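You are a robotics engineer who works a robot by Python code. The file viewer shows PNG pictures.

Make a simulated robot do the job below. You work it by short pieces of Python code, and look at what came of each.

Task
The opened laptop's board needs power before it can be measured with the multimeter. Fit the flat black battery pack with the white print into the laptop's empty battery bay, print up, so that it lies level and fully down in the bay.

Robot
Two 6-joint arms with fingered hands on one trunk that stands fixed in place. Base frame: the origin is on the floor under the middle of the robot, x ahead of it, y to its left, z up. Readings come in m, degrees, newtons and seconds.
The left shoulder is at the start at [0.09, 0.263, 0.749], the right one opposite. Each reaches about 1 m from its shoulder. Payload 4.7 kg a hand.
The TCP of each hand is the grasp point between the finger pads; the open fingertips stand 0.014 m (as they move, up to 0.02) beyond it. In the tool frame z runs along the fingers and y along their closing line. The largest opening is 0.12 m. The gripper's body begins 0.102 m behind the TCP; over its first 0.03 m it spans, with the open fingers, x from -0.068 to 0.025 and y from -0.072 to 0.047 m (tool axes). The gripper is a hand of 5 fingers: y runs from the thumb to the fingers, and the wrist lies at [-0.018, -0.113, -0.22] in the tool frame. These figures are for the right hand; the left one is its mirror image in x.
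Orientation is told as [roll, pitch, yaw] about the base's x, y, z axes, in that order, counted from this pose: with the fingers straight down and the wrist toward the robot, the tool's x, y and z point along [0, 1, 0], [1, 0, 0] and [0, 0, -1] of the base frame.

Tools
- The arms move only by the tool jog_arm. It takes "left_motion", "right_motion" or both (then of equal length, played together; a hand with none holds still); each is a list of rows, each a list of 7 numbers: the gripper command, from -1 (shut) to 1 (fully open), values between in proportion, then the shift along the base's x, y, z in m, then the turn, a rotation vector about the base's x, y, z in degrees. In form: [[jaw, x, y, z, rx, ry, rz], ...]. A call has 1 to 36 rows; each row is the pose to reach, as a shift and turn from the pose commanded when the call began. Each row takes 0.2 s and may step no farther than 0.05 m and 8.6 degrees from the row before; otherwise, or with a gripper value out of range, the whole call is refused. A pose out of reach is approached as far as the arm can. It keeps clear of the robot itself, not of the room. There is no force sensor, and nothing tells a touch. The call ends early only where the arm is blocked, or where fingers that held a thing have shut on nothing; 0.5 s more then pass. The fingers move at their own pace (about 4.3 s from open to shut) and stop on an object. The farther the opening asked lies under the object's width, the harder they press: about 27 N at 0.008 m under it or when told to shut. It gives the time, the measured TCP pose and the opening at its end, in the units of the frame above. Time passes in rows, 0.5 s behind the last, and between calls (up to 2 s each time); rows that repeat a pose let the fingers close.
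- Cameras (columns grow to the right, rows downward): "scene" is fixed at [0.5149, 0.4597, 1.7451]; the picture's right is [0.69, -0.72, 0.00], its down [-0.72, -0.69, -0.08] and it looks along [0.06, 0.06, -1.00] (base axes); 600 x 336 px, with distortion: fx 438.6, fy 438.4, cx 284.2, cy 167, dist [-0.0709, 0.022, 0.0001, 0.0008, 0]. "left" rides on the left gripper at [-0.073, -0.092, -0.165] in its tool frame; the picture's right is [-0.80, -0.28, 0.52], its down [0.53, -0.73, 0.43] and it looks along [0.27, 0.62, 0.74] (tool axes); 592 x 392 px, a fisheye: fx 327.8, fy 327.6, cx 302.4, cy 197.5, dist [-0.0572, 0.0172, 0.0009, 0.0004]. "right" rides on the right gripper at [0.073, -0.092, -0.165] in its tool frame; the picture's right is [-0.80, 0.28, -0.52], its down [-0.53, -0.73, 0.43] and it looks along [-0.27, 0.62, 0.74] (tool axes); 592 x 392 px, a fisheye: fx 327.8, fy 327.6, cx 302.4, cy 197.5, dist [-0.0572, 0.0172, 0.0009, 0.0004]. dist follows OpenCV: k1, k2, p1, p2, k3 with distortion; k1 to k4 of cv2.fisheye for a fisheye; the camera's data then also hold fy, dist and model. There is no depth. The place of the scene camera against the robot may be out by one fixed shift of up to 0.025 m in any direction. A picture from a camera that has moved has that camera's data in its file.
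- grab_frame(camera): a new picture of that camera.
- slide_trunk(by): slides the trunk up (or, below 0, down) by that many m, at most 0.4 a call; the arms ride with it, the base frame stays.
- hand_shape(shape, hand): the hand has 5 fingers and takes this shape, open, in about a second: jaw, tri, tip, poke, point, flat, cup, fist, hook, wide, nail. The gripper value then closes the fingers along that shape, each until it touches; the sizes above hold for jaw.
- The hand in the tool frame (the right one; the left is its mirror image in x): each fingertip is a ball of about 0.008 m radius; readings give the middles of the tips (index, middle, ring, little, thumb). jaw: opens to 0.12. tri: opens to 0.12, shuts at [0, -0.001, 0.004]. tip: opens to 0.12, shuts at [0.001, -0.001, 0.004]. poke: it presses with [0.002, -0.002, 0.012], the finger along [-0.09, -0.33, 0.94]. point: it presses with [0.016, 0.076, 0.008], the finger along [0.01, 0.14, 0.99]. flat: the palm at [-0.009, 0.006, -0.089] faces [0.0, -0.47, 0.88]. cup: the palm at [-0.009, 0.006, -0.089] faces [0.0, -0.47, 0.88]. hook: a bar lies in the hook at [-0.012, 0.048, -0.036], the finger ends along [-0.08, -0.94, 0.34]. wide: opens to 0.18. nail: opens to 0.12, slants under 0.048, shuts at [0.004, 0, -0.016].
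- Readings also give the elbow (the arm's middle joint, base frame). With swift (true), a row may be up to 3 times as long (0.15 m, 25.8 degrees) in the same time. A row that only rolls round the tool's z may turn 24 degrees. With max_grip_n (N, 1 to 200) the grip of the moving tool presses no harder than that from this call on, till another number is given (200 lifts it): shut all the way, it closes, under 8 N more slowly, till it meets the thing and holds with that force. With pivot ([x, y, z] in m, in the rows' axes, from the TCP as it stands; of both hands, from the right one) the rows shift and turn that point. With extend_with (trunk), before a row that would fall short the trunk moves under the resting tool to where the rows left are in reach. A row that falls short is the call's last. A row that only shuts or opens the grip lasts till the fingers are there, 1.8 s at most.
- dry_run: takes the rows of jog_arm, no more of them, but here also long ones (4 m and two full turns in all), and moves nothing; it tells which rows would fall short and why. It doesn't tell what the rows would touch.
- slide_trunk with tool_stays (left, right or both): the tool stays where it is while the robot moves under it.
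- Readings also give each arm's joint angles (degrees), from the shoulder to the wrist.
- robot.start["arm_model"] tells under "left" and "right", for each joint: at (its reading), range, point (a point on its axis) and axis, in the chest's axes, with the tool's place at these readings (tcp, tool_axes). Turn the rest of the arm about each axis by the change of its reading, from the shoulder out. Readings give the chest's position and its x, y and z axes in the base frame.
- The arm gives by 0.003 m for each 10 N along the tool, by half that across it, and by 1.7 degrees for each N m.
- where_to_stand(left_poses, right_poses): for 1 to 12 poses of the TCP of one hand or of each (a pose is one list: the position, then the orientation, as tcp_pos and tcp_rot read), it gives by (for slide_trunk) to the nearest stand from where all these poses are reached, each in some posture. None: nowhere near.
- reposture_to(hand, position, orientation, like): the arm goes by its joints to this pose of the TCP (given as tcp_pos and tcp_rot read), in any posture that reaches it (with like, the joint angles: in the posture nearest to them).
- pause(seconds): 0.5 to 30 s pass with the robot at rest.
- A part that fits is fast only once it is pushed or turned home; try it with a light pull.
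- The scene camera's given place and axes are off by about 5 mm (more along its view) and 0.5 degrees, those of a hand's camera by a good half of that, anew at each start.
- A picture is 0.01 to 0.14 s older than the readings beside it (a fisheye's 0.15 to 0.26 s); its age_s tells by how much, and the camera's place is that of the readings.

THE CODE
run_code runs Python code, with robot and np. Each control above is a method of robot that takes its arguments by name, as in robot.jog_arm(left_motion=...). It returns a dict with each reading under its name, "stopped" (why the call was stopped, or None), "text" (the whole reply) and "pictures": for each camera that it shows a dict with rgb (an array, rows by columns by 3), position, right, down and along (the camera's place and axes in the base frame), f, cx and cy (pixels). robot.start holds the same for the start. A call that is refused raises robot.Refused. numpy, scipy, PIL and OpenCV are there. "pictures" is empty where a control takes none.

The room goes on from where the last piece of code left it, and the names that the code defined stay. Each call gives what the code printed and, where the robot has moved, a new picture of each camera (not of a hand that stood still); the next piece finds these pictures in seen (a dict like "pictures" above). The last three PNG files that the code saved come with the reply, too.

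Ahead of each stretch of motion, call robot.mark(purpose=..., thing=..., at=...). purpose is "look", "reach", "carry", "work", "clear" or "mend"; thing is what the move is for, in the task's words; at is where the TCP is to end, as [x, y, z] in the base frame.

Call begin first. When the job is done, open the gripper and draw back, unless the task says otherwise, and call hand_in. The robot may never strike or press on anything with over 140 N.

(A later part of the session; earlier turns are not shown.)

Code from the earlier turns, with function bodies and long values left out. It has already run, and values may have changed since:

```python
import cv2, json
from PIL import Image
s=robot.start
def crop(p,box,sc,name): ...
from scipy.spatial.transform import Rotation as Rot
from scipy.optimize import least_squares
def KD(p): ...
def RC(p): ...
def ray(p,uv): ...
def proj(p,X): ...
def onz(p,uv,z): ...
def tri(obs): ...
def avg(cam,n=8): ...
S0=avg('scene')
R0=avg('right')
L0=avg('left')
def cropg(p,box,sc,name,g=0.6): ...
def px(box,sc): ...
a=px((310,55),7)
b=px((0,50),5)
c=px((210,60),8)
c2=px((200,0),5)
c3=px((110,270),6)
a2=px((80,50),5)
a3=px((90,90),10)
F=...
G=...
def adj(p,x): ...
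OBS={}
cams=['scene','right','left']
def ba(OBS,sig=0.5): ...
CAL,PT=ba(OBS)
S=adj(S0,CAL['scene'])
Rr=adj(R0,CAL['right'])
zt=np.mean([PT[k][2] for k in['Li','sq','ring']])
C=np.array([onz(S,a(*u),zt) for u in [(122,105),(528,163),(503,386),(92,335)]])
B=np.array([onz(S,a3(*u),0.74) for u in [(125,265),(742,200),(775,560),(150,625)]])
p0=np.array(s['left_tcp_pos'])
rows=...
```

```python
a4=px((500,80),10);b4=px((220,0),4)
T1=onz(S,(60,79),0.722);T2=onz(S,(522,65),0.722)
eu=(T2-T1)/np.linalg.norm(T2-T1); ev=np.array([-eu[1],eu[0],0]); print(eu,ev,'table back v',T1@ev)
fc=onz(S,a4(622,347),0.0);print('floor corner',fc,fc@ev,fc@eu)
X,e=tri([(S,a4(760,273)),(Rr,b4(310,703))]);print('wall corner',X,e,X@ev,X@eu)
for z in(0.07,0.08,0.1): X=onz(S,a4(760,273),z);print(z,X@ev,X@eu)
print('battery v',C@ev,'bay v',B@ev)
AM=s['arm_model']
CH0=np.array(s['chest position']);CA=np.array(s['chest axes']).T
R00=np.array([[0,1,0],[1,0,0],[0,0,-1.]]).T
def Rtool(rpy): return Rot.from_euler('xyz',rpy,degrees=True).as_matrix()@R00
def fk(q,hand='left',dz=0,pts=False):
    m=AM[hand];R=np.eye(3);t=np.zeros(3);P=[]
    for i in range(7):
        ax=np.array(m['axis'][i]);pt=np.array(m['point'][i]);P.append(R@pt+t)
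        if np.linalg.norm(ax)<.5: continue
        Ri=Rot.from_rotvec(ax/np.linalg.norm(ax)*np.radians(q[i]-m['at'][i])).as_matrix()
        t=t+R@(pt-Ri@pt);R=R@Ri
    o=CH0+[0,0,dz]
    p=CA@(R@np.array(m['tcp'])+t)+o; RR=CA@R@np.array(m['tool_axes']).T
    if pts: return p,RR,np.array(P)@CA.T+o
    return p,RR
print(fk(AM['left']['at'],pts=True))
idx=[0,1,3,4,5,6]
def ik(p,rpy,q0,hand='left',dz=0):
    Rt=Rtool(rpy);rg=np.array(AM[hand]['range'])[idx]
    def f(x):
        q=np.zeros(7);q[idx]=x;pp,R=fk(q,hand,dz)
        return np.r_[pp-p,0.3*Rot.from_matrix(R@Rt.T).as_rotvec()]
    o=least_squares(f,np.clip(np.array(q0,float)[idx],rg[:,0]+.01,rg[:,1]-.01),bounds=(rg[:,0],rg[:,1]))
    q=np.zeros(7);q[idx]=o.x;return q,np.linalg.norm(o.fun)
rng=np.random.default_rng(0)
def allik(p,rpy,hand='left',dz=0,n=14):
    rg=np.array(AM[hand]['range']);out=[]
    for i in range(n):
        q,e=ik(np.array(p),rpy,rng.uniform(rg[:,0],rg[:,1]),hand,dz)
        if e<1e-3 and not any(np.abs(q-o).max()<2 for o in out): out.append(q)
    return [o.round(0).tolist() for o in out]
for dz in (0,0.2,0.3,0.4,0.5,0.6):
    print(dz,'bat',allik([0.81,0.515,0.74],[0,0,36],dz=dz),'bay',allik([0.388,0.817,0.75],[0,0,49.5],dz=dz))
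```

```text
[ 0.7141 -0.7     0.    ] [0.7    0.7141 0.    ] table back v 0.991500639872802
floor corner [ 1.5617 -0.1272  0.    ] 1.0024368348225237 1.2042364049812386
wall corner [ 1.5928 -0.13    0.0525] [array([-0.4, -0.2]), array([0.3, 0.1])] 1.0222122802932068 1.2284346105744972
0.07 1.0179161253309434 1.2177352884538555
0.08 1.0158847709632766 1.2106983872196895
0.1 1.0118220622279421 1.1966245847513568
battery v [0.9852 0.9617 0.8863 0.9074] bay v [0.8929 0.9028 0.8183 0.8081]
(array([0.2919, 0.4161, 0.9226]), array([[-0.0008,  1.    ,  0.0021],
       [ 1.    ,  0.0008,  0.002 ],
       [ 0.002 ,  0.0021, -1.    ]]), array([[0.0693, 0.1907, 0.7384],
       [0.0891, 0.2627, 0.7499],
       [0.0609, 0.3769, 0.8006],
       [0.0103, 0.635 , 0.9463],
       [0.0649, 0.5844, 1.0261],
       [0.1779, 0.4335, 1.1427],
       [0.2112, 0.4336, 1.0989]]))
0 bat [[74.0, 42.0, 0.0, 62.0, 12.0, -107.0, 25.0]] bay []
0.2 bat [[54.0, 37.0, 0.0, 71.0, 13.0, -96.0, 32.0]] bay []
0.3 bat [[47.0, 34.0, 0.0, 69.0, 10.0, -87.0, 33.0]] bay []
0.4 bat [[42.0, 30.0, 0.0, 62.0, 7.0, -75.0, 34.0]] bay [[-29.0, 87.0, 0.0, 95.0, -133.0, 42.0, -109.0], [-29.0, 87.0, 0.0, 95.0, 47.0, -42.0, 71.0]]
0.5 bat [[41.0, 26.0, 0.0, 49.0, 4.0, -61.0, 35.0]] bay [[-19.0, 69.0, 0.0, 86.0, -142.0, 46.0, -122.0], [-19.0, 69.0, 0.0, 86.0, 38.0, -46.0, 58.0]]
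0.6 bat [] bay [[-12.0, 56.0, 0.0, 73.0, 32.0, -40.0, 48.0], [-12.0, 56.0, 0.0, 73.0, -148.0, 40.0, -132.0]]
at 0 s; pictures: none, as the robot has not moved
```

```python
q0=np.array(AM['left']['at'])
def seq(poses,q,dz):
    for p in poses:
        q,e=ik(np.array(p[:3]),p[3:],q,dz=dz);print('  ',np.round(p,3),q.round(0),round(e,4),'elbow',fk(q,dz=dz,pts=True)[2][3].round(2))
    return q
for dz in (0.4,0.45,0.5):
    print(dz)
    seq([[0.74,0.465,0.84,0,0,36],[0.81,0.515,0.735,0,0,36],[0.79,0.5,0.83,0,0,36],[0.6,0.66,0.85,0,0,43],[0.388,0.817,0.83,0,0,49.5],[0.388,0.817,0.75,0,0,49.5],[0.36,0.78,0.88,0,0,49.5]],[41,26,0,49,4,-61,35],dz)
print('tool stays')
q=q0
for dz in (0.1,0.2,0.3,0.4,0.5):
    q,e=ik(p0,[0,0,0],q,dz=dz);print(dz,q.round(0),e)
for dz in (0.4,0.48):
  q1,e=ik(np.array([0.72,0.45,0.86]),[0,0,36],[41,26,0,49,4,-61,35],dz=dz)
  for t in np.linspace(0,1,11):
    p,R,P=fk(q0+(q1-q0)*t,dz=dz,pts=True);print(round(t,1),p.round(3),'v',round(p@ev,3),Rot.from_matrix(R@R00.T).as_euler('xyz',degrees=True).round(0),'elbow',P[3].round(2),'wrist',P[5].round(2))
```

```text
0.4
   [ 0.74   0.465  0.84   0.     0.    36.   ] [  38.   32.    0.   91.    9. -100.   38.] 0.0 elbow [0.36 0.46 0.89]
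   [ 0.81   0.515  0.735  0.     0.    36.   ] [ 42.  30.   0.  62.   7. -75.  34.] 0.0 elbow [0.39 0.44 0.9 ]
   [ 0.79  0.5   0.83  0.    0.   36.  ] [ 43.  33.   0.  76.  10. -90.  35.] 0.0 elbow [0.39 0.46 0.91]
   [ 0.6   0.66  0.85  0.    0.   43.  ] [ 18.  63.   0.  99.  36. -88.  52.] 0.0 elbow [0.2  0.64 0.97]
   [ 0.388  0.817  0.83   0.     0.    49.5  ] [-46. 110.   0.  95.  55. -27.  88.] 0.0202 elbow [0.09 0.67 1.26]
   [ 0.388  0.817  0.75   0.     0.    49.5  ] [-29.  87.   0.  95.  47. -42.  71.] 0.0 elbow [0.02 0.69 1.12]
   [ 0.36  0.78  0.88  0.    0.   49.5 ] [-38. 110.   0. 101.  59. -42.  84.] 0.0748 elbow [0.09 0.67 1.27]
0.45
   [ 0.74   0.465  0.84   0.     0.    36.   ] [ 35.  30.   0.  88.   7. -94.  38.] 0.0 elbow [0.35 0.45 0.91]
   [ 0.81   0.515  0.735  0.     0.    36.   ] [ 41.  28.   0.  56.   5. -68.  35.] 0.0 elbow [0.38 0.43 0.93]
   [ 0.79  0.5   0.83  0.    0.   36.  ] [ 41.  31.   0.  73.   8. -84.  36.] 0.0 elbow [0.38 0.45 0.94]
   [ 0.6   0.66  0.85  0.    0.   43.  ] [ 15.  59.   0.  97.  32. -84.  50.] 0.0 elbow [0.19 0.63 0.99]
   [ 0.388  0.817  0.83   0.     0.    49.5  ] [-36.  96.   0.  97.  49. -37.  78.] 0.0 elbow [0.03 0.69 1.23]
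   [ 0.388  0.817  0.75   0.     0.    49.5  ] [-23.  77.   0.  91.  42. -45.  64.] 0.0 elbow [0.01 0.68 1.1 ]
   [ 0.36  0.78  0.88  0.    0.   49.5 ] [-47. 110.   0. 103.  43. -34. 100.] 0.0438 elbow [0.09 0.67 1.31]
0.5
   [ 0.74   0.465  0.84   0.     0.    36.   ] [ 32.  27.   0.  85.   4. -88.  38.] 0.0 elbow [0.33 0.44 0.94]
   [ 0.81   0.515  0.735  0.     0.    36.   ] [ 41.  26.   0.  48.   3. -60.  35.] 0.0 elbow [0.38 0.42 0.98]
   [ 0.79  0.5   0.83  0.    0.   36.  ] [ 39.  29.   0.  69.   6. -78.  36.] 0.0 elbow [0.37 0.44 0.98]
   [ 0.6   0.66  0.85  0.    0.   43.  ] [ 13.  54.   0.  94.  28. -80.  49.] 0.0 elbow [0.18 0.61 1.01]
   [ 0.388  0.817  0.83   0.     0.    49.5  ] [-26.  83.   0.  94.  45. -44.  68.] 0.0 elbow [0.01 0.69 1.19]
   [ 0.388  0.817  0.75   0.     0.    49.5  ] [-19.  69.   0.  86.  38. -46.  58.] 0.0 elbow [0.01 0.66 1.09]
   [ 0.36  0.78  0.88  0.    0.   49.5 ] [-54. 110.   0. 104.  29. -29. 115.] 0.0068 elbow [0.09 0.67 1.36]
tool stays
0.1 [  64.  110.    0.  136.  -60.  100. -120.] 0.041669704078778076
0.2 [  47.  112.    0.  144.  -68.   88. -118.] 0.07370067078043696
0.3 [  17.  113.    0.  144.  -85.   69. -121.] 0.10550751299103471
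0.4 [ -21.  115.    0.  144. -121.   43. -110.] 0.10223556850353721
0.5 [ -45.  103.    0.  144. -164.   36.  -93.] 0.05865192869918167
0.0 [0.292 0.416 1.323] v 0.501 [ 0. -0.  0.] elbow [0.01 0.63 1.35] wrist [0.18 0.43 1.54]
0.1 [0.35  0.321 1.359] v 0.474 [-33.  -3.  -1.] elbow [0.07 0.65 1.32] wrist [0.23 0.46 1.53]
0.2 [0.384 0.263 1.436] v 0.456 [-69.   3.  -3.] elbow [0.13 0.67 1.29] wrist [0.29 0.48 1.5 ]
0.3 [0.42  0.267 1.528] v 0.485 [-106.   11.  -13.] elbow [0.18 0.67 1.25] wrist [0.34 0.5  1.47]
0.4 [0.479 0.335 1.593] v 0.574 [-146.   14.  -30.] elbow [0.23 0.66 1.2 ] wrist [0.4  0.51 1.43]
0.5 [0.564 0.438 1.593] v 0.708 [175.   5. -47.] elbow [0.27 0.65 1.15] wrist [0.45 0.51 1.39]
0.6 [0.661 0.537 1.514] v 0.846 [141. -15. -55.] elbow [0.31 0.63 1.09] wrist [0.5  0.5  1.33]
0.7 [0.742 0.595 1.367] v 0.944 [104. -36. -45.] elbow [0.33 0.6  1.04] wrist [0.54 0.49 1.27]
0.8 [0.784 0.596 1.183] v 0.974 [ 54. -44. -12.] elbow [0.35 0.56 0.98] wrist [0.57 0.47 1.21]
0.9 [0.776 0.541 1.003] v 0.93 [ 15. -27.  19.] elbow [0.36 0.51 0.93] wrist [0.6  0.44 1.14]
1.0 [0.72 0.45 0.86] v 0.825 [-0.  0. 36.] elbow [0.36 0.46 0.88] wrist [0.62 0.4  1.08]
0.0 [0.292 0.416 1.403] v 0.501 [ 0. -0.  0.] elbow [0.01 0.63 1.43] wrist [0.18 0.43 1.62]
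0.1 [0.353 0.326 1.435] v 0.48 [-33.  -2.  -1.] elbow [0.07 0.66 1.4 ] wrist [0.24 0.46 1.61]
0.2 [0.394 0.27  1.506] v 0.468 [-68.   4.  -3.] elbow [0.13 0.67 1.36] wrist [0.3  0.49 1.58]
0.3 [0.438 0.274 1.589] v 0.502 [-105.   14.  -12.] elbow [0.19 0.67 1.32] wrist [0.36 0.5  1.54]
0.4 [0.504 0.339 1.646] v 0.595 [-146.   18.  -30.] elbow [0.24 0.66 1.26] wrist [0.41 0.52 1.5 ]
0.5 [0.593 0.439 1.638] v 0.729 [175.   8. -48.] elbow [0.28 0.65 1.21] wrist [0.47 0.52 1.44]
0.6 [0.689 0.537 1.552] v 0.866 [140. -11. -55.] elbow [0.31 0.62 1.15] wrist [0.52 0.51 1.37]
0.7 [0.766 0.597 1.396] v 0.962 [104. -33. -46.] elbow [0.33 0.59 1.09] wrist [0.56 0.5  1.3 ]
0.8 [0.801 0.599 1.203] v 0.989 [ 56. -42. -15.] elbow [0.34 0.55 1.03] wrist [0.59 0.48 1.23]
0.9 [0.784 0.545 1.013] v 0.938 [ 16. -27.  18.] elbow [0.34 0.5  0.97] wrist [0.61 0.44 1.15]
1.0 [0.72 0.45 0.86] v 0.825 [-0.  0. 36.] elbow [0.33 0.44 0.92] wrist [0.62 0.4  1.08]
at 0 s; pictures: none, as the robot has not moved
```

```python
for dz in (0.1,0.2,0.3,0.4,0.45,0.5):
    out=[]
    for roll in (-12,-8,-4,0,4,8,12):
        q,e=ik(np.array([0.81,0.515,0.74]),[roll,0,36],[41,26,0,49,4,-61,35],dz=dz);out.append((roll,round(q[4]),round(q[5]),round(e,3)))
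    print(dz,out)
for dz in (0,0.2,0.4,0.5):
    print(dz,allik(p0,[0,0,0],dz=dz,n=25))
```

```text
0.1 [(-12, 27, -98, np.float64(0.0)), (-8, 22, -100, np.float64(0.0)), (-4, 18, -101, np.float64(0.0)), (0, 14, -103, np.float64(0.0)), (4, 9, -104, np.float64(0.0)), (8, 5, -105, np.float64(0.0)), (12, 0, -105, np.float64(0.0))]
0.2 [(-12, 25, -90, np.float64(0.0)), (-8, 21, -92, np.float64(0.0)), (-4, 17, -94, np.float64(0.0)), (0, 13, -96, np.float64(0.0)), (4, 8, -97, np.float64(0.0)), (8, 4, -98, np.float64(0.0)), (12, 0, -99, np.float64(0.0))]
0.3 [(-12, 22, -81, np.float64(0.0)), (-8, 18, -83, np.float64(0.0)), (-4, 14, -85, np.float64(0.0)), (0, 10, -87, np.float64(0.0)), (4, 6, -88, np.float64(0.0)), (8, 2, -90, np.float64(0.0)), (12, -2, -90, np.float64(0.0))]
0.4 [(-12, 19, -69, np.float64(0.0)), (-8, 15, -71, np.float64(0.0)), (-4, 11, -74, np.float64(0.0)), (0, 7, -75, np.float64(0.0)), (4, 3, -77, np.float64(0.0)), (8, -1, -78, np.float64(0.0)), (12, -5, -79, np.float64(0.0))]
0.45 [(-12, 18, -62, np.float64(0.0)), (-8, 13, -65, np.float64(0.0)), (-4, 9, -67, np.float64(0.0)), (0, 5, -68, np.float64(0.0)), (4, 1, -70, np.float64(0.0)), (8, -3, -71, np.float64(0.0)), (12, -7, -72, np.float64(0.0))]
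0.5 [(-12, 17, -55, np.float64(0.0)), (-8, 12, -57, np.float64(0.0)), (-4, 8, -59, np.float64(0.0)), (0, 4, -61, np.float64(0.0)), (4, -1, -62, np.float64(0.0)), (8, -5, -63, np.float64(0.0)), (12, -9, -64, np.float64(0.0))]
0 [[63.0, 119.0, 0.0, 121.0, 125.0, -98.0, 44.0], [64.0, 119.0, 0.0, 121.0, -55.0, 98.0, -136.0]]
0.2 []
0.4 []
0.5 []
at 0 s; pictures: none, as the robot has not moved
```

```python
Rt0=Rtool(s['left_tcp_rot'])
CAMp=Rt0.T@(np.array(L0['position'])-p0);CAMR=Rt0.T@RC(L0);print(CAMp)
def camat(p,rpy):
    R=Rtool(rpy);q=dict(L0);q['position']=np.array(p)+R@CAMp;q['right'],q['down'],q['along']=(R@CAMR).T;return q
im=cv2.resize(L0['rgb'],None,fx=2,fy=2)
for i,(p,rpy) in enumerate([(p0+[0,0,.25],[0,0,0]),([0.5,0.46,1.0],[-7,0,36]),([0.6,0.47,0.92],[-7,0,36]),([0.72,0.48,0.84],[-7,0,36]),([0.785,0.5,0.79],[-7,0,36])]):
    cm=camat(p,rpy)
    for Q in (B,C):
        u=(proj(cm,Q)*2).astype(np.int32);cv2.polylines(im,[u],True,(255,60*i,0),1);cv2.putText(im,str(i),tuple(int(x) for x in u.mean(0)),0,0.6,(255,255,0))
Image.fromarray(im).save('a.png')
dz=0.25
for tgt in ([0.6,0.47,0.92],[0.72,0.48,0.84]):
  q1,e=ik(np.array(tgt),[-7,0,36],[50,40,0,80,-160,100,-145],dz=dz);print(tgt,q1,e)
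  for t in np.linspace(0,1,6):
    p,R,P=fk(q0+(q1-q0)*t,dz=dz,pts=True);print(round(t,1),p.round(3),'v',round(p@ev,3),Rot.from_matrix(R@R00.T).as_euler('xyz',degrees=True).round(0),'elbow',P[3].round(2),'wrist',P[5].round(2))
q=seq([[0.72,0.48,0.84,-7,0,36],[0.785,0.5,0.79,-7,0,36],[0.805,0.512,0.77,-7,0,36],[0.81,0.515,0.737,-7,0,36]],q1,0.25)
q=seq([[0.80,0.505,0.95,-7,0,36],[0.7,0.58,0.92,-7,0,40],[0.6,0.66,0.88,-7,0,43],[0.5,0.74,0.85,-7,0,46],[0.388,0.817,0.82,-7,0,49.5],[0.388,0.817,0.75,-7,0,49.5],[0.388,0.817,0.86,-7,0,49.5]],q,0.45)
```

```text
[-0.0704 -0.0911 -0.1654]
[0.6, 0.47, 0.92] [  42.2794   64.4027    0.      117.6605 -126.4195  115.     -114.7055] 0.017189571560758465
0.0 [0.292 0.416 1.173] v 0.501 [ 0. -0.  0.] elbow [0.01 0.63 1.2 ] wrist [0.18 0.43 1.39]
0.2 [0.367 0.449 1.143] v 0.578 [ 0. -1.  5.] elbow [0.09 0.66 1.16] wrist [0.25 0.46 1.36]
0.4 [0.439 0.471 1.101] v 0.644 [-1. -2. 11.] elbow [0.16 0.67 1.11] wrist [0.32 0.47 1.32]
0.6 [0.504 0.483 1.048] v 0.698 [-3. -3. 18.] elbow [0.22 0.67 1.05] wrist [0.38 0.47 1.26]
0.8 [0.557 0.485 0.986] v 0.737 [-6. -2. 26.] elbow [0.27 0.65 0.98] wrist [0.43 0.47 1.2 ]
1.0 [0.598 0.478 0.917] v 0.76 [-9. -1. 35.] elbow [0.3  0.62 0.9 ] wrist [0.47 0.46 1.13]
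[0.72, 0.48, 0.84] [  46.2911   44.918     0.       97.113  -153.0028  109.6752 -134.1023] 3.7143746475970987e-09
0.0 [0.292 0.416 1.173] v 0.501 [ 0. -0.  0.] elbow [0.01 0.63 1.2 ] wrist [0.18 0.43 1.39]
0.2 [0.402 0.462 1.16 ] v 0.611 [-1. -6.  3.] elbow [0.11 0.66 1.15] wrist [0.27 0.48 1.37]
0.4 [0.509 0.495 1.119] v 0.71 [-4. -9.  9.] elbow [0.21 0.67 1.08] wrist [0.36 0.5  1.32]
0.6 [0.604 0.512 1.05 ] v 0.788 [-7. -8. 18.] elbow [0.28 0.64 1.  ] wrist [0.45 0.51 1.25]
0.8 [0.677 0.508 0.954] v 0.837 [-9. -5. 27.] elbow [0.34 0.6  0.91] wrist [0.54 0.49 1.16]
1.0 [0.72 0.48 0.84] v 0.847 [-7.  0. 36.] elbow [0.38 0.52 0.83] wrist [0.6  0.45 1.06]
   [ 0.72  0.48  0.84 -7.    0.   36.  ] [  46.   45.    0.   97. -153.  110. -134.] 0.0 elbow [0.38 0.52 0.83]
   [ 0.785  0.5    0.79  -7.     0.    36.   ] [  48.   40.    0.   81. -159.   97. -141.] 0.0 elbow [0.4  0.49 0.82]
   [ 0.805  0.512  0.77  -7.     0.    36.   ] [  49.   39.    0.   75. -160.   92. -143.] 0.0 elbow [0.41 0.49 0.82]
   [ 0.81   0.515  0.737 -7.     0.    36.   ] [  47.   38.    0.   73. -161.   88. -143.] 0.0 elbow [0.4  0.48 0.8 ]
   [ 0.8    0.505  0.95  -7.     0.    36.   ] [  47.   38.    0.   77. -161.   92. -142.] 0.0 elbow [0.4  0.48 1.  ]
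   [ 0.7   0.58  0.92 -7.    0.   40.  ] [  32.   50.    0.   91. -150.   91. -133.] 0.0 elbow [0.3  0.57 0.99]
   [ 0.6   0.66  0.88 -7.    0.   43.  ] [  13.   65.    0.   98. -139.   78. -124.] 0.0 elbow [0.17 0.65 1.02]
   [ 0.5   0.74  0.85 -7.    0.   46.  ] [ -10.   81.    0.   98. -130.   56. -115.] 0.0 elbow [0.07 0.69 1.12]
   [ 0.388  0.817  0.82  -7.     0.    49.5  ] [ -38.   95.    0.   94. -129.   27. -100.] 0.0 elbow [0.02 0.69 1.23]
   [ 0.388  0.817  0.75  -7.     0.    49.5  ] [ -26.   78.    0.   89. -132.   36. -116.] 0.0 elbow [-0.    0.68  1.11]
   [ 0.388  0.817  0.86  -7.     0.    49.5  ] [ -52.  110.    0.   93. -136.   15.  -77.] 0.0128 elbow [0.09 0.67 1.31]
at 0 s; pictures: a.png
```

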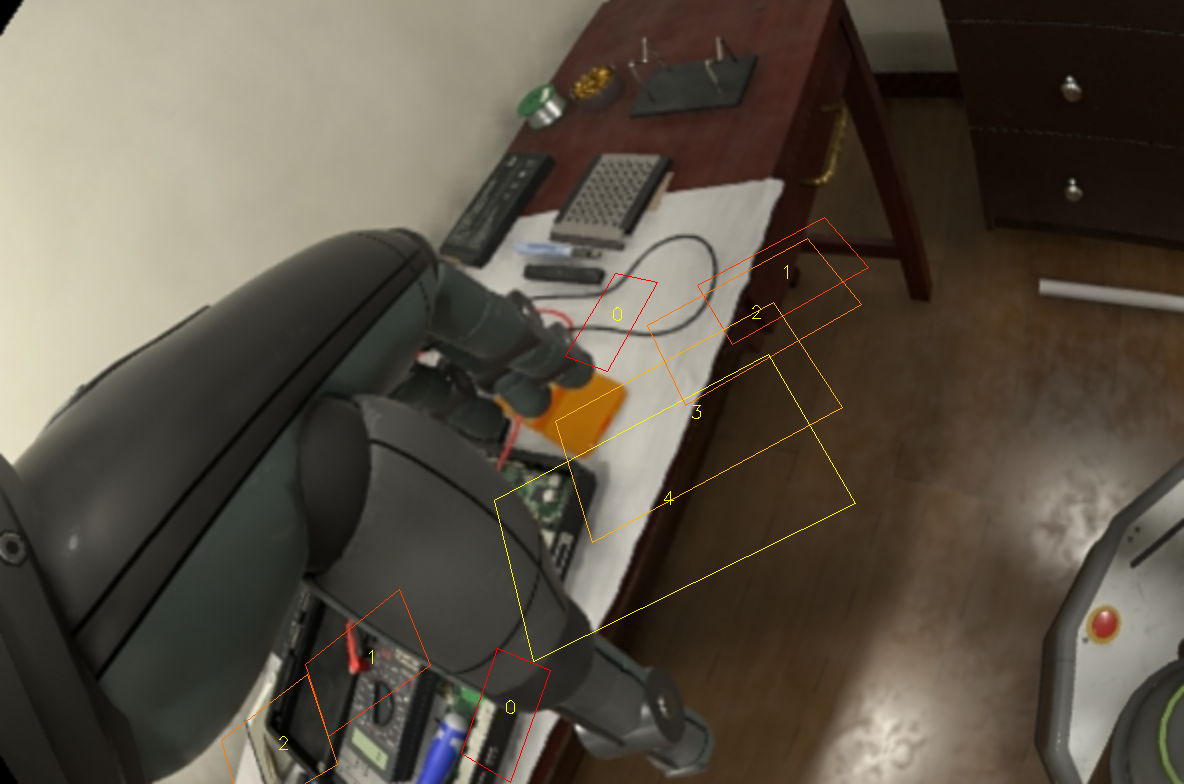

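```python
box=(170,90,330,240)
im=cropg(L0,box,6,'a.png',0.55)
tips=np.array(s['left_fingertips'])@Rt0.T+p0
for u in proj(L0,tips): cv2.circle(im,tuple(((u-box[:2]+.5)*6).astype(int).tolist()),4,(255,0,0),-1)
Image.fromarray(im).save('a.png')
box=(170,235,270,320)
im=cropg(S0,box,10,'b.png',0.6)
for u in proj(S,tips): cv2.circle(im,tuple(((u-box[:2]+.5)*10).astype(int).tolist()),4,(255,0,0),-1)
Image.fromarray(im).save('b.png')
box=(430,205,580,320)
im=cropg(S0,box,7,'c.png',0.6)
tr=np.array(s['right_fingertips'])@Rtool(s['right_tcp_rot']).T+s['right_tcp_pos']
for u in proj(S,tr): cv2.circle(im,tuple(((u-box[:2]+.5)*7).astype(int).tolist()),4,(255,0,0),-1)
Image.fromarray(im).save('c.png')
for dz in (0.35,0.38,0.4):
  for rp in ([-9,-2],[-11,-2],[-11,-4]):
    print(dz,end='');seq([[0.808,0.505,0.74,*rp,36]],[45,35,0,70,-160,80,-145],dz)
```

```text
0.35   [ 0.808  0.505  0.74  -9.    -2.    36.   ] [  39.   34.    0.   72. -164.   77. -141.] 0.0022 elbow [0.37 0.47 0.85]
0.35   [  0.808   0.505   0.74  -11.     -2.     36.   ] [  39.   35.    0.   73. -163.   76. -140.] 0.0 elbow [0.36 0.47 0.85]
0.35   [  0.808   0.505   0.74  -11.     -4.     36.   ] [  38.   34.    0.   75. -164.   75. -139.] 0.0007 elbow [0.36 0.47 0.84]
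0.38   [ 0.808  0.505  0.74  -9.    -2.    36.   ] [  38.   33.    0.   70. -164.   73. -142.] 0.0057 elbow [0.36 0.47 0.87]
0.38   [  0.808   0.505   0.74  -11.     -2.     36.   ] [  38.   33.    0.   71. -164.   72. -140.] 0.0 elbow [0.36 0.47 0.87]
0.38   [  0.808   0.505   0.74  -11.     -4.     36.   ] [  36.   33.    0.   72. -164.   71. -140.] 0.0042 elbow [0.35 0.47 0.86]
0.4   [ 0.808  0.505  0.74  -9.    -2.    36.   ] [  37.   33.    0.   68. -164.   70. -142.] 0.0079 elbow [0.36 0.46 0.88]
0.4   [  0.808   0.505   0.74  -11.     -2.     36.   ] [  37.   32.    0.   69. -164.   70. -141.] 0.0015 elbow [0.36 0.46 0.88]
0.4   [  0.808   0.505   0.74  -11.     -4.     36.   ] [  36.   33.    0.   70. -164.   68. -141.] 0.0065 elbow [0.35 0.47 0.88]
at 0 s; pictures: a.png, b.png, c.png
```

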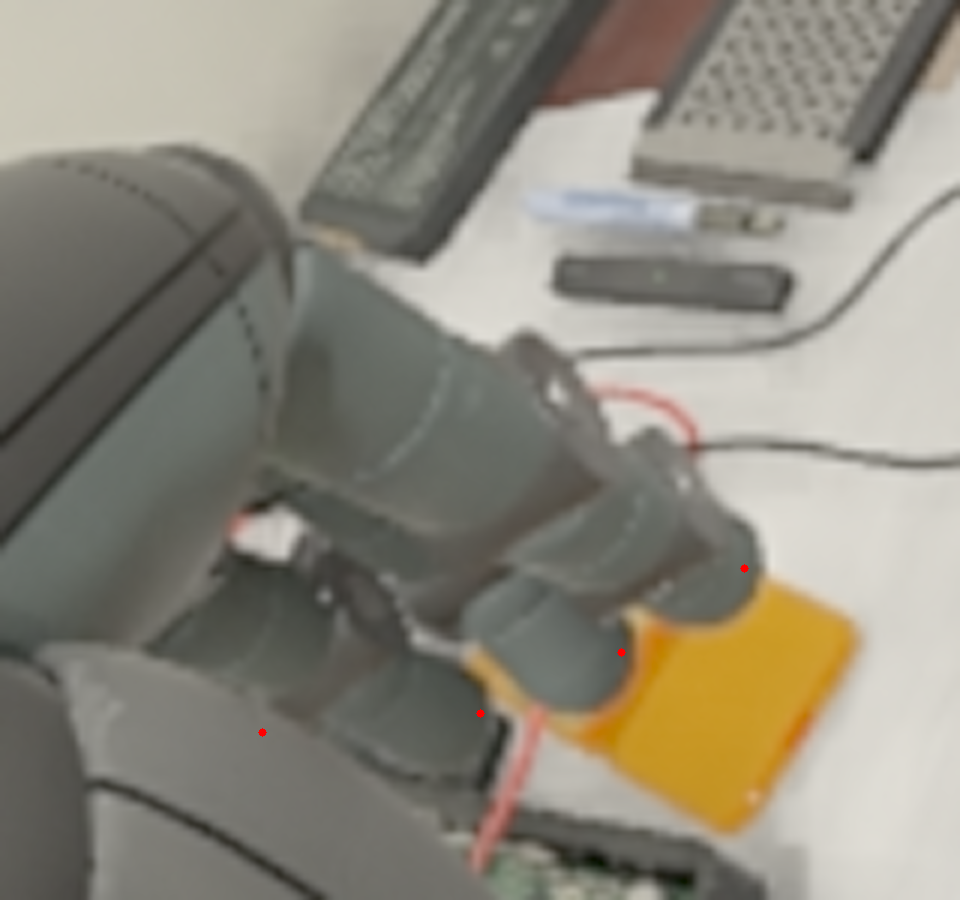

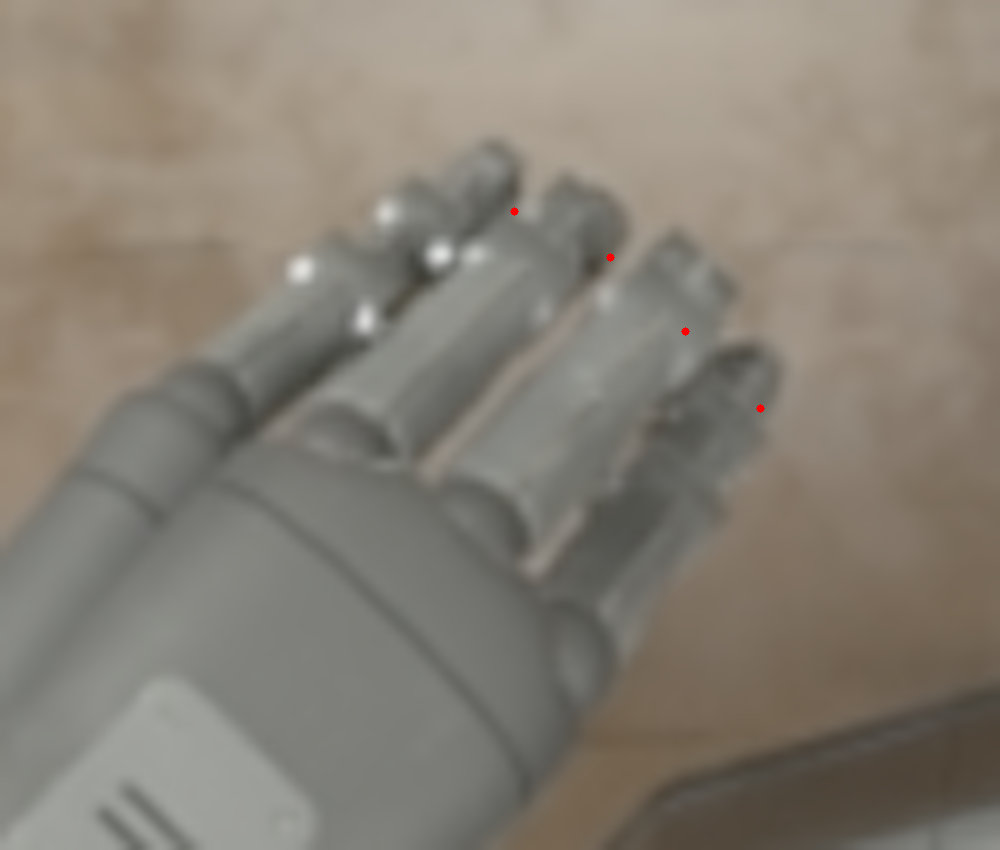

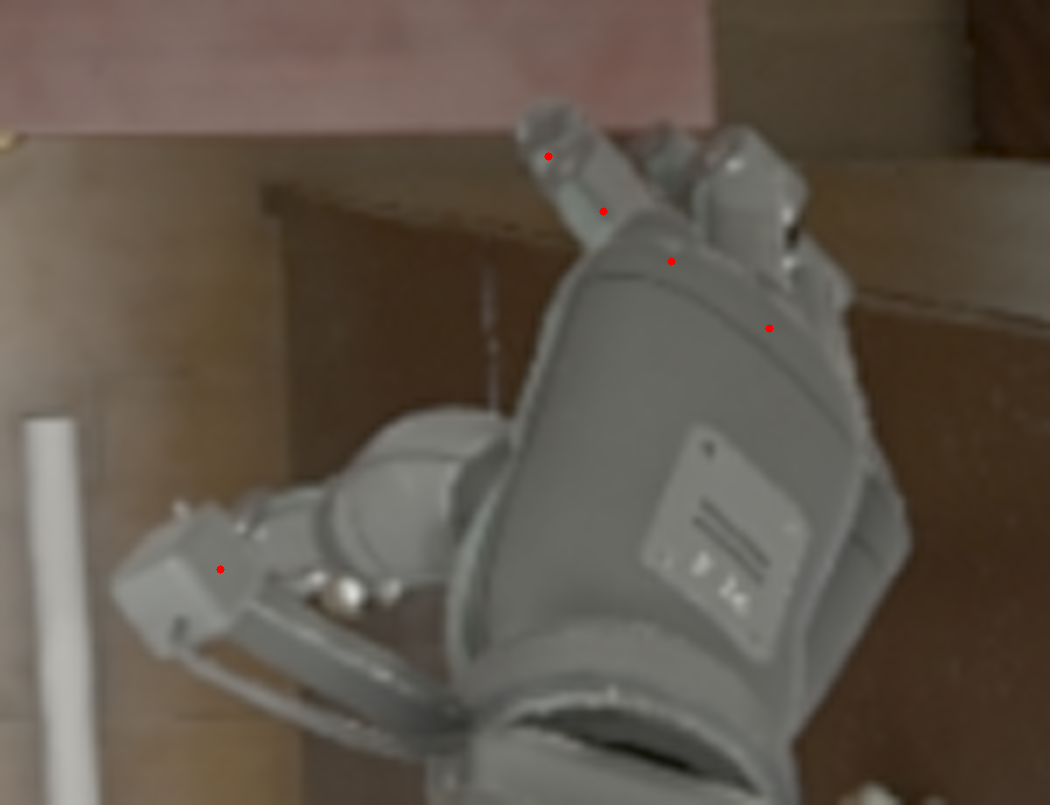

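```python
def dev(q1,dz):
    Ps=np.array([fk(q0+(q1-q0)*t,dz=dz)[0] for t in np.linspace(0,1,21)])
    a_,b_=Ps[0],Ps[-1];d=b_-a_;t=np.clip((Ps-a_)@d/(d@d),0,1)
    return np.linalg.norm(Ps-a_-t[:,None]*d,axis=1).max(),(Ps@ev).max()
res=[]
for x in (0.4,0.55,0.7):
 for y in (0.3,0.45,0.6,0.75):
  for z in (0.88,1.0,1.15,1.35):
    p=np.array([x,y,z])
    if p@ev>0.86: continue
    q1,e=ik(p,[0,0,36],[20,50,0,100,20,-80,45],dz=0.5)
    if e<1e-3: res.append((*np.round(dev(q1,0.5),2),x,y,z,q1.round(0).tolist()))
for r in sorted(res)[:14]: print(*r)
print('flipped')
for dz in (0.38,0.4):
  for rp in ([-12,0],[-13,-2],[-15,-3]):
    print(dz,end='');seq([[0.803,0.507,0.74,*rp,36]],[45,35,0,70,-160,80,-145],dz)
```

```text
0.31 0.79 0.4 0.6 0.88 [-25.0, 84.0, 0.0, 129.0, 33.0, -65.0, 82.0]
0.31 0.87 0.4 0.75 0.88 [-40.0, 100.0, 0.0, 105.0, 42.0, -31.0, 81.0]
0.35 0.87 0.55 0.45 0.88 [14.0, 35.0, 0.0, 124.0, 12.0, -108.0, 48.0]
0.35 0.9 0.55 0.6 1.0 [13.0, 73.0, 0.0, 115.0, 47.0, -90.0, 59.0]
0.36 0.93 0.55 0.6 0.88 [7.0, 59.0, 0.0, 110.0, 32.0, -84.0, 53.0]
0.37 0.88 0.55 0.6 1.15 [27.0, 84.0, 0.0, 112.0, 62.0, -98.0, 59.0]
0.4 0.92 0.7 0.3 0.88 [33.0, 9.0, 0.0, 101.0, -15.0, -105.0, 36.0]
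0.41 0.95 0.7 0.45 1.0 [39.0, 35.0, 0.0, 102.0, 13.0, -111.0, 41.0]
0.41 0.97 0.7 0.45 0.88 [30.0, 29.0, 0.0, 97.0, 6.0, -98.0, 40.0]
flipped
0.38   [  0.803   0.507   0.74  -12.      0.     36.   ] [  38.   34.    0.   70. -161.   73. -140.] 0.0 elbow [0.36 0.47 0.87]
0.38   [  0.803   0.507   0.74  -13.     -2.     36.   ] [  36.   34.    0.   72. -161.   71. -139.] 0.0 elbow [0.35 0.48 0.86]
0.38   [  0.803   0.507   0.74  -15.     -3.     36.   ] [  35.   35.    0.   73. -160.   69. -138.] 0.0 elbow [0.34 0.48 0.86]
0.4   [  0.803   0.507   0.74  -12.      0.     36.   ] [  37.   33.    0.   68. -162.   71. -141.] 0.0 elbow [0.35 0.47 0.88]
0.4   [  0.803   0.507   0.74  -13.     -2.     36.   ] [  35.   33.    0.   70. -162.   69. -140.] 0.0 elbow [0.35 0.47 0.88]
0.4   [  0.803   0.507   0.74  -15.     -3.     36.   ] [  34.   34.    0.   71. -161.   67. -139.] 0.0 elbow [0.34 0.48 0.87]
at 0 s; pictures: none, as the robot has not moved
```

```python
robot.mark(purpose="reach",thing="flat black battery pack",at=[0.805,0.51,0.74])
r=robot.slide_trunk(by=0.38)
r=robot.hand_shape(shape="tri",hand="left")
print(r['text'])
st1=r
L1=avg('left');R1=avg('right');S1=avg('scene')
dz=r['chest position'][2]-CH0[2]
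qn=np.array(r['left_joint angles'])
for tgt in ([0.66,0.48,0.90],[0.72,0.48,0.85]):
  q1,e=ik(np.array(tgt),[-12,-1,36],[50,40,0,80,-160,100,-145],dz=dz);print(tgt,q1,e)
  for t in np.linspace(0,1,6):
    p,R,P=fk(qn+(q1-qn)*t,dz=dz,pts=True);print(round(t,1),p.round(3),'v',round(p@ev,3),Rot.from_matrix(R@R00.T).as_euler('xyz',degrees=True).round(0),'elbow',P[3].round(2),'wrist',P[5].round(2))
```

```text
t: 6.0
left_tcp_pos: [0.2954, 0.4196, 1.299]
left_tcp_rot: [-0.1, 0.1, 0.2]
left_finger_gap: 0.1184
left_shape: tri
left_fingertips: [[-0.0099, 0.0681, 0.0041], [0.0103, 0.0679, 0.0045], [0.0295, -0.0096, -0.0621], [0.0432, -0.0108, -0.0677], [0.0001, -0.0691, 0.002]]
left_joint angles: [62.6, 121.5, 0.0, 120.9, -53.7, 96.6, -136.5]
left_elbow: [0.0103, 0.6394, 1.327]
right_tcp_pos: [0.6897, 0.1256, 1.3395]
right_tcp_rot: [-0.1, 0.1, 0.0]
right_finger_gap: 0.1199
right_shape: jaw
right_fingertips: [[0.0067, 0.0679, 0.0046], [-0.0137, 0.0676, 0.0051], [-0.033, 0.069, 0.0001], [-0.0523, 0.0668, -0.0218], [-0.0004, -0.0688, 0.0034]]
right_joint angles: [117.7, -1.4, 0.0, 40.4, 10.7, -115.7, 33.8]
right_elbow: [0.4311, -0.0627, 1.3159]
trunk travel left (down, up): [-0.594, 0.346]
chest position: [0.0024, 0.0033, 1.1176]
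chest axes: [[1.0, 0.0, -0.003], [0.0, 1.0, -0.0028], [0.003, 0.0028, 1.0]]
[0.66, 0.48, 0.9] [  30.8158   49.8384    0.      110.6314 -146.1573  101.5225 -122.8699] 1.641052392040341e-08
0.0 [0.291 0.415 1.302] v 0.5 [ 0. -0.  0.] elbow [0.01 0.64 1.33] wrist [0.18 0.43 1.52]
0.2 [0.398 0.452 1.266] v 0.602 [-1. -3.  4.] elbow [0.11 0.66 1.28] wrist [0.27 0.47 1.48]
0.4 [0.497 0.477 1.205] v 0.688 [-4. -5.  9.] elbow [0.19 0.67 1.21] wrist [0.36 0.49 1.41]
0.6 [0.578 0.49  1.12 ] v 0.755 [-7. -5. 17.] elbow [0.25 0.66 1.11] wrist [0.44 0.5  1.33]
0.8 [0.635 0.491 1.016] v 0.795 [-10.  -4.  26.] elbow [0.28 0.63 1.01] wrist [0.49 0.49 1.22]
1.0 [0.66 0.48 0.9 ] v 0.805 [-12.  -1.  36.] elbow [0.29 0.57 0.91] wrist [0.53 0.46 1.11]
[0.72, 0.48, 0.85] [  33.2097   41.5412    0.       98.2751 -155.0142   94.1694 -130.7277] 1.2625781400606714e-10
0.0 [0.291 0.415 1.302] v 0.5 [ 0. -0.  0.] elbow [0.01 0.64 1.33] wrist [0.18 0.43 1.52]
0.2 [0.416 0.455 1.278] v 0.616 [-3. -5.  3.] elbow [0.12 0.67 1.27] wrist [0.28 0.48 1.49]
0.4 [0.534 0.485 1.219] v 0.72 [-8. -8.  9.] elbow [0.21 0.67 1.19] wrist [0.38 0.51 1.42]
0.6 [0.631 0.502 1.123] v 0.8 [-12.  -8.  17.] elbow [0.28 0.65 1.09] wrist [0.48 0.52 1.32]
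0.8 [0.696 0.502 0.995] v 0.846 [-14.  -5.  27.] elbow [0.31 0.6  0.98] wrist [0.55 0.5  1.19]
1.0 [0.72 0.48 0.85] v 0.847 [-12.  -1.  36.] elbow [0.32 0.52 0.88] wrist [0.59 0.46 1.06]
at 6 s; pictures: scene, right, left
```

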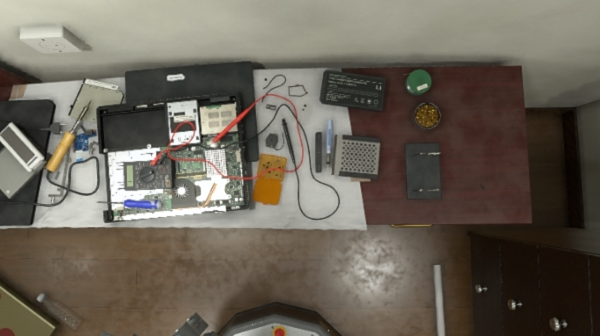

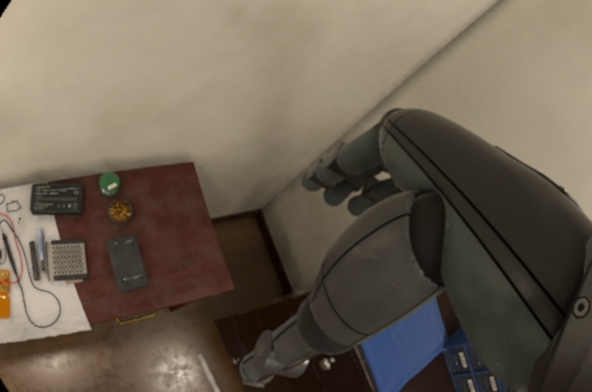

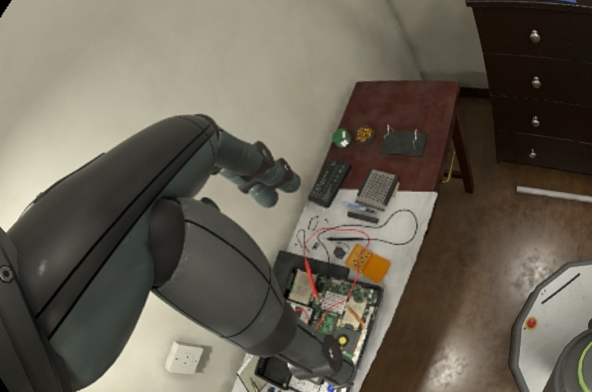

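```python
tgt=[0.72,0.48,0.85]
q1,e=ik(np.array(tgt),[-12,-1,36],[50,40,0,80,-160,100,-145],dz=dz)
r=robot.reposture_to(hand='left',position=tgt,orientation=[-12,-1,36],like=q1.tolist())
print(r['text']);st2=r
L2=avg('left');R2=avg('right');S2=avg('scene')
cropg(L2,(250,100,480,330),4,'a.png',0.7)
```

```text
t: 12.1
left_tcp_pos: [0.7193, 0.4799, 0.8501]
left_tcp_rot: [-12.0, -1.0, 35.8]
left_finger_gap: 0.1184
left_shape: tri
left_fingertips: [[-0.0099, 0.0681, 0.0041], [0.0103, 0.0679, 0.0045], [0.03, -0.0091, -0.0655], [0.0422, -0.0106, -0.0731], [0.0001, -0.0691, 0.002]]
left_joint angles: [32.9, 41.9, 0.0, 99.9, -154.8, 94.9, -130.2]
left_elbow: [0.3164, 0.528, 0.8793]
right_tcp_pos: [0.6895, 0.1243, 1.3395]
right_tcp_rot: [-0.1, 0.1, 0.0]
right_finger_gap: 0.1199
right_shape: jaw
right_fingertips: [[0.0067, 0.0679, 0.0046], [-0.0137, 0.0676, 0.0051], [-0.033, 0.069, 0.0001], [-0.0523, 0.0668, -0.0218], [-0.0004, -0.0688, 0.0034]]
right_joint angles: [117.8, -1.4, 0.0, 40.8, 10.7, -116.0, 33.9]
right_elbow: [0.431, -0.062, 1.3163]
trunk travel left (down, up): [-0.594, 0.346]
chest position: [0.0046, 0.002, 1.1171]
chest axes: [[1.0, 0.0, -0.0047], [0.0, 1.0, -0.0025], [0.0047, 0.0025, 1.0]]
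at 12 s; pictures: scene, left, a.png
```

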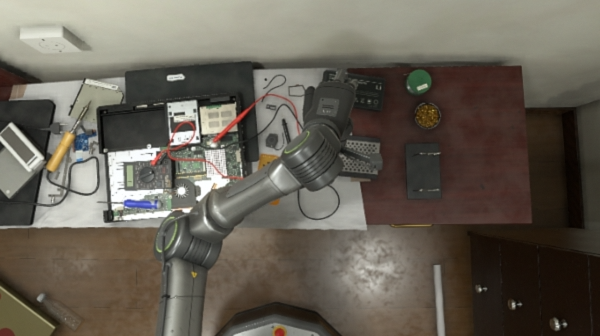

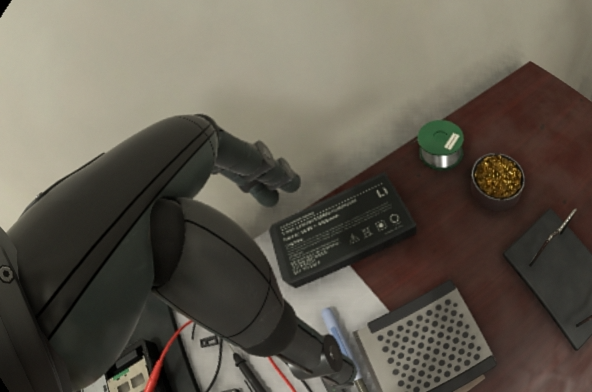

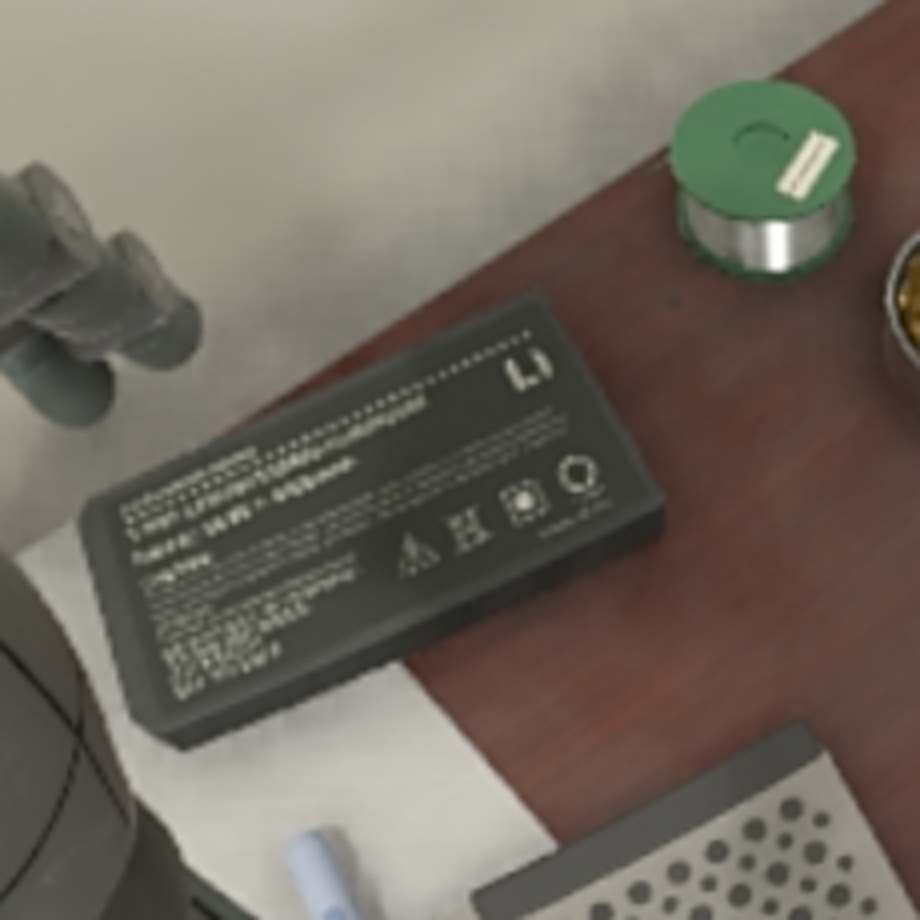

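```python
cropg(L1,(150,0,490,392),3,'a.png',0.7)
cropg(R1,(0,130,300,350),4,'b.png',0.7)
cropg(L2,(240,40,592,392),3,'c.png',0.7)
```

```text
at 12 s; pictures: a.png, b.png, c.png
```

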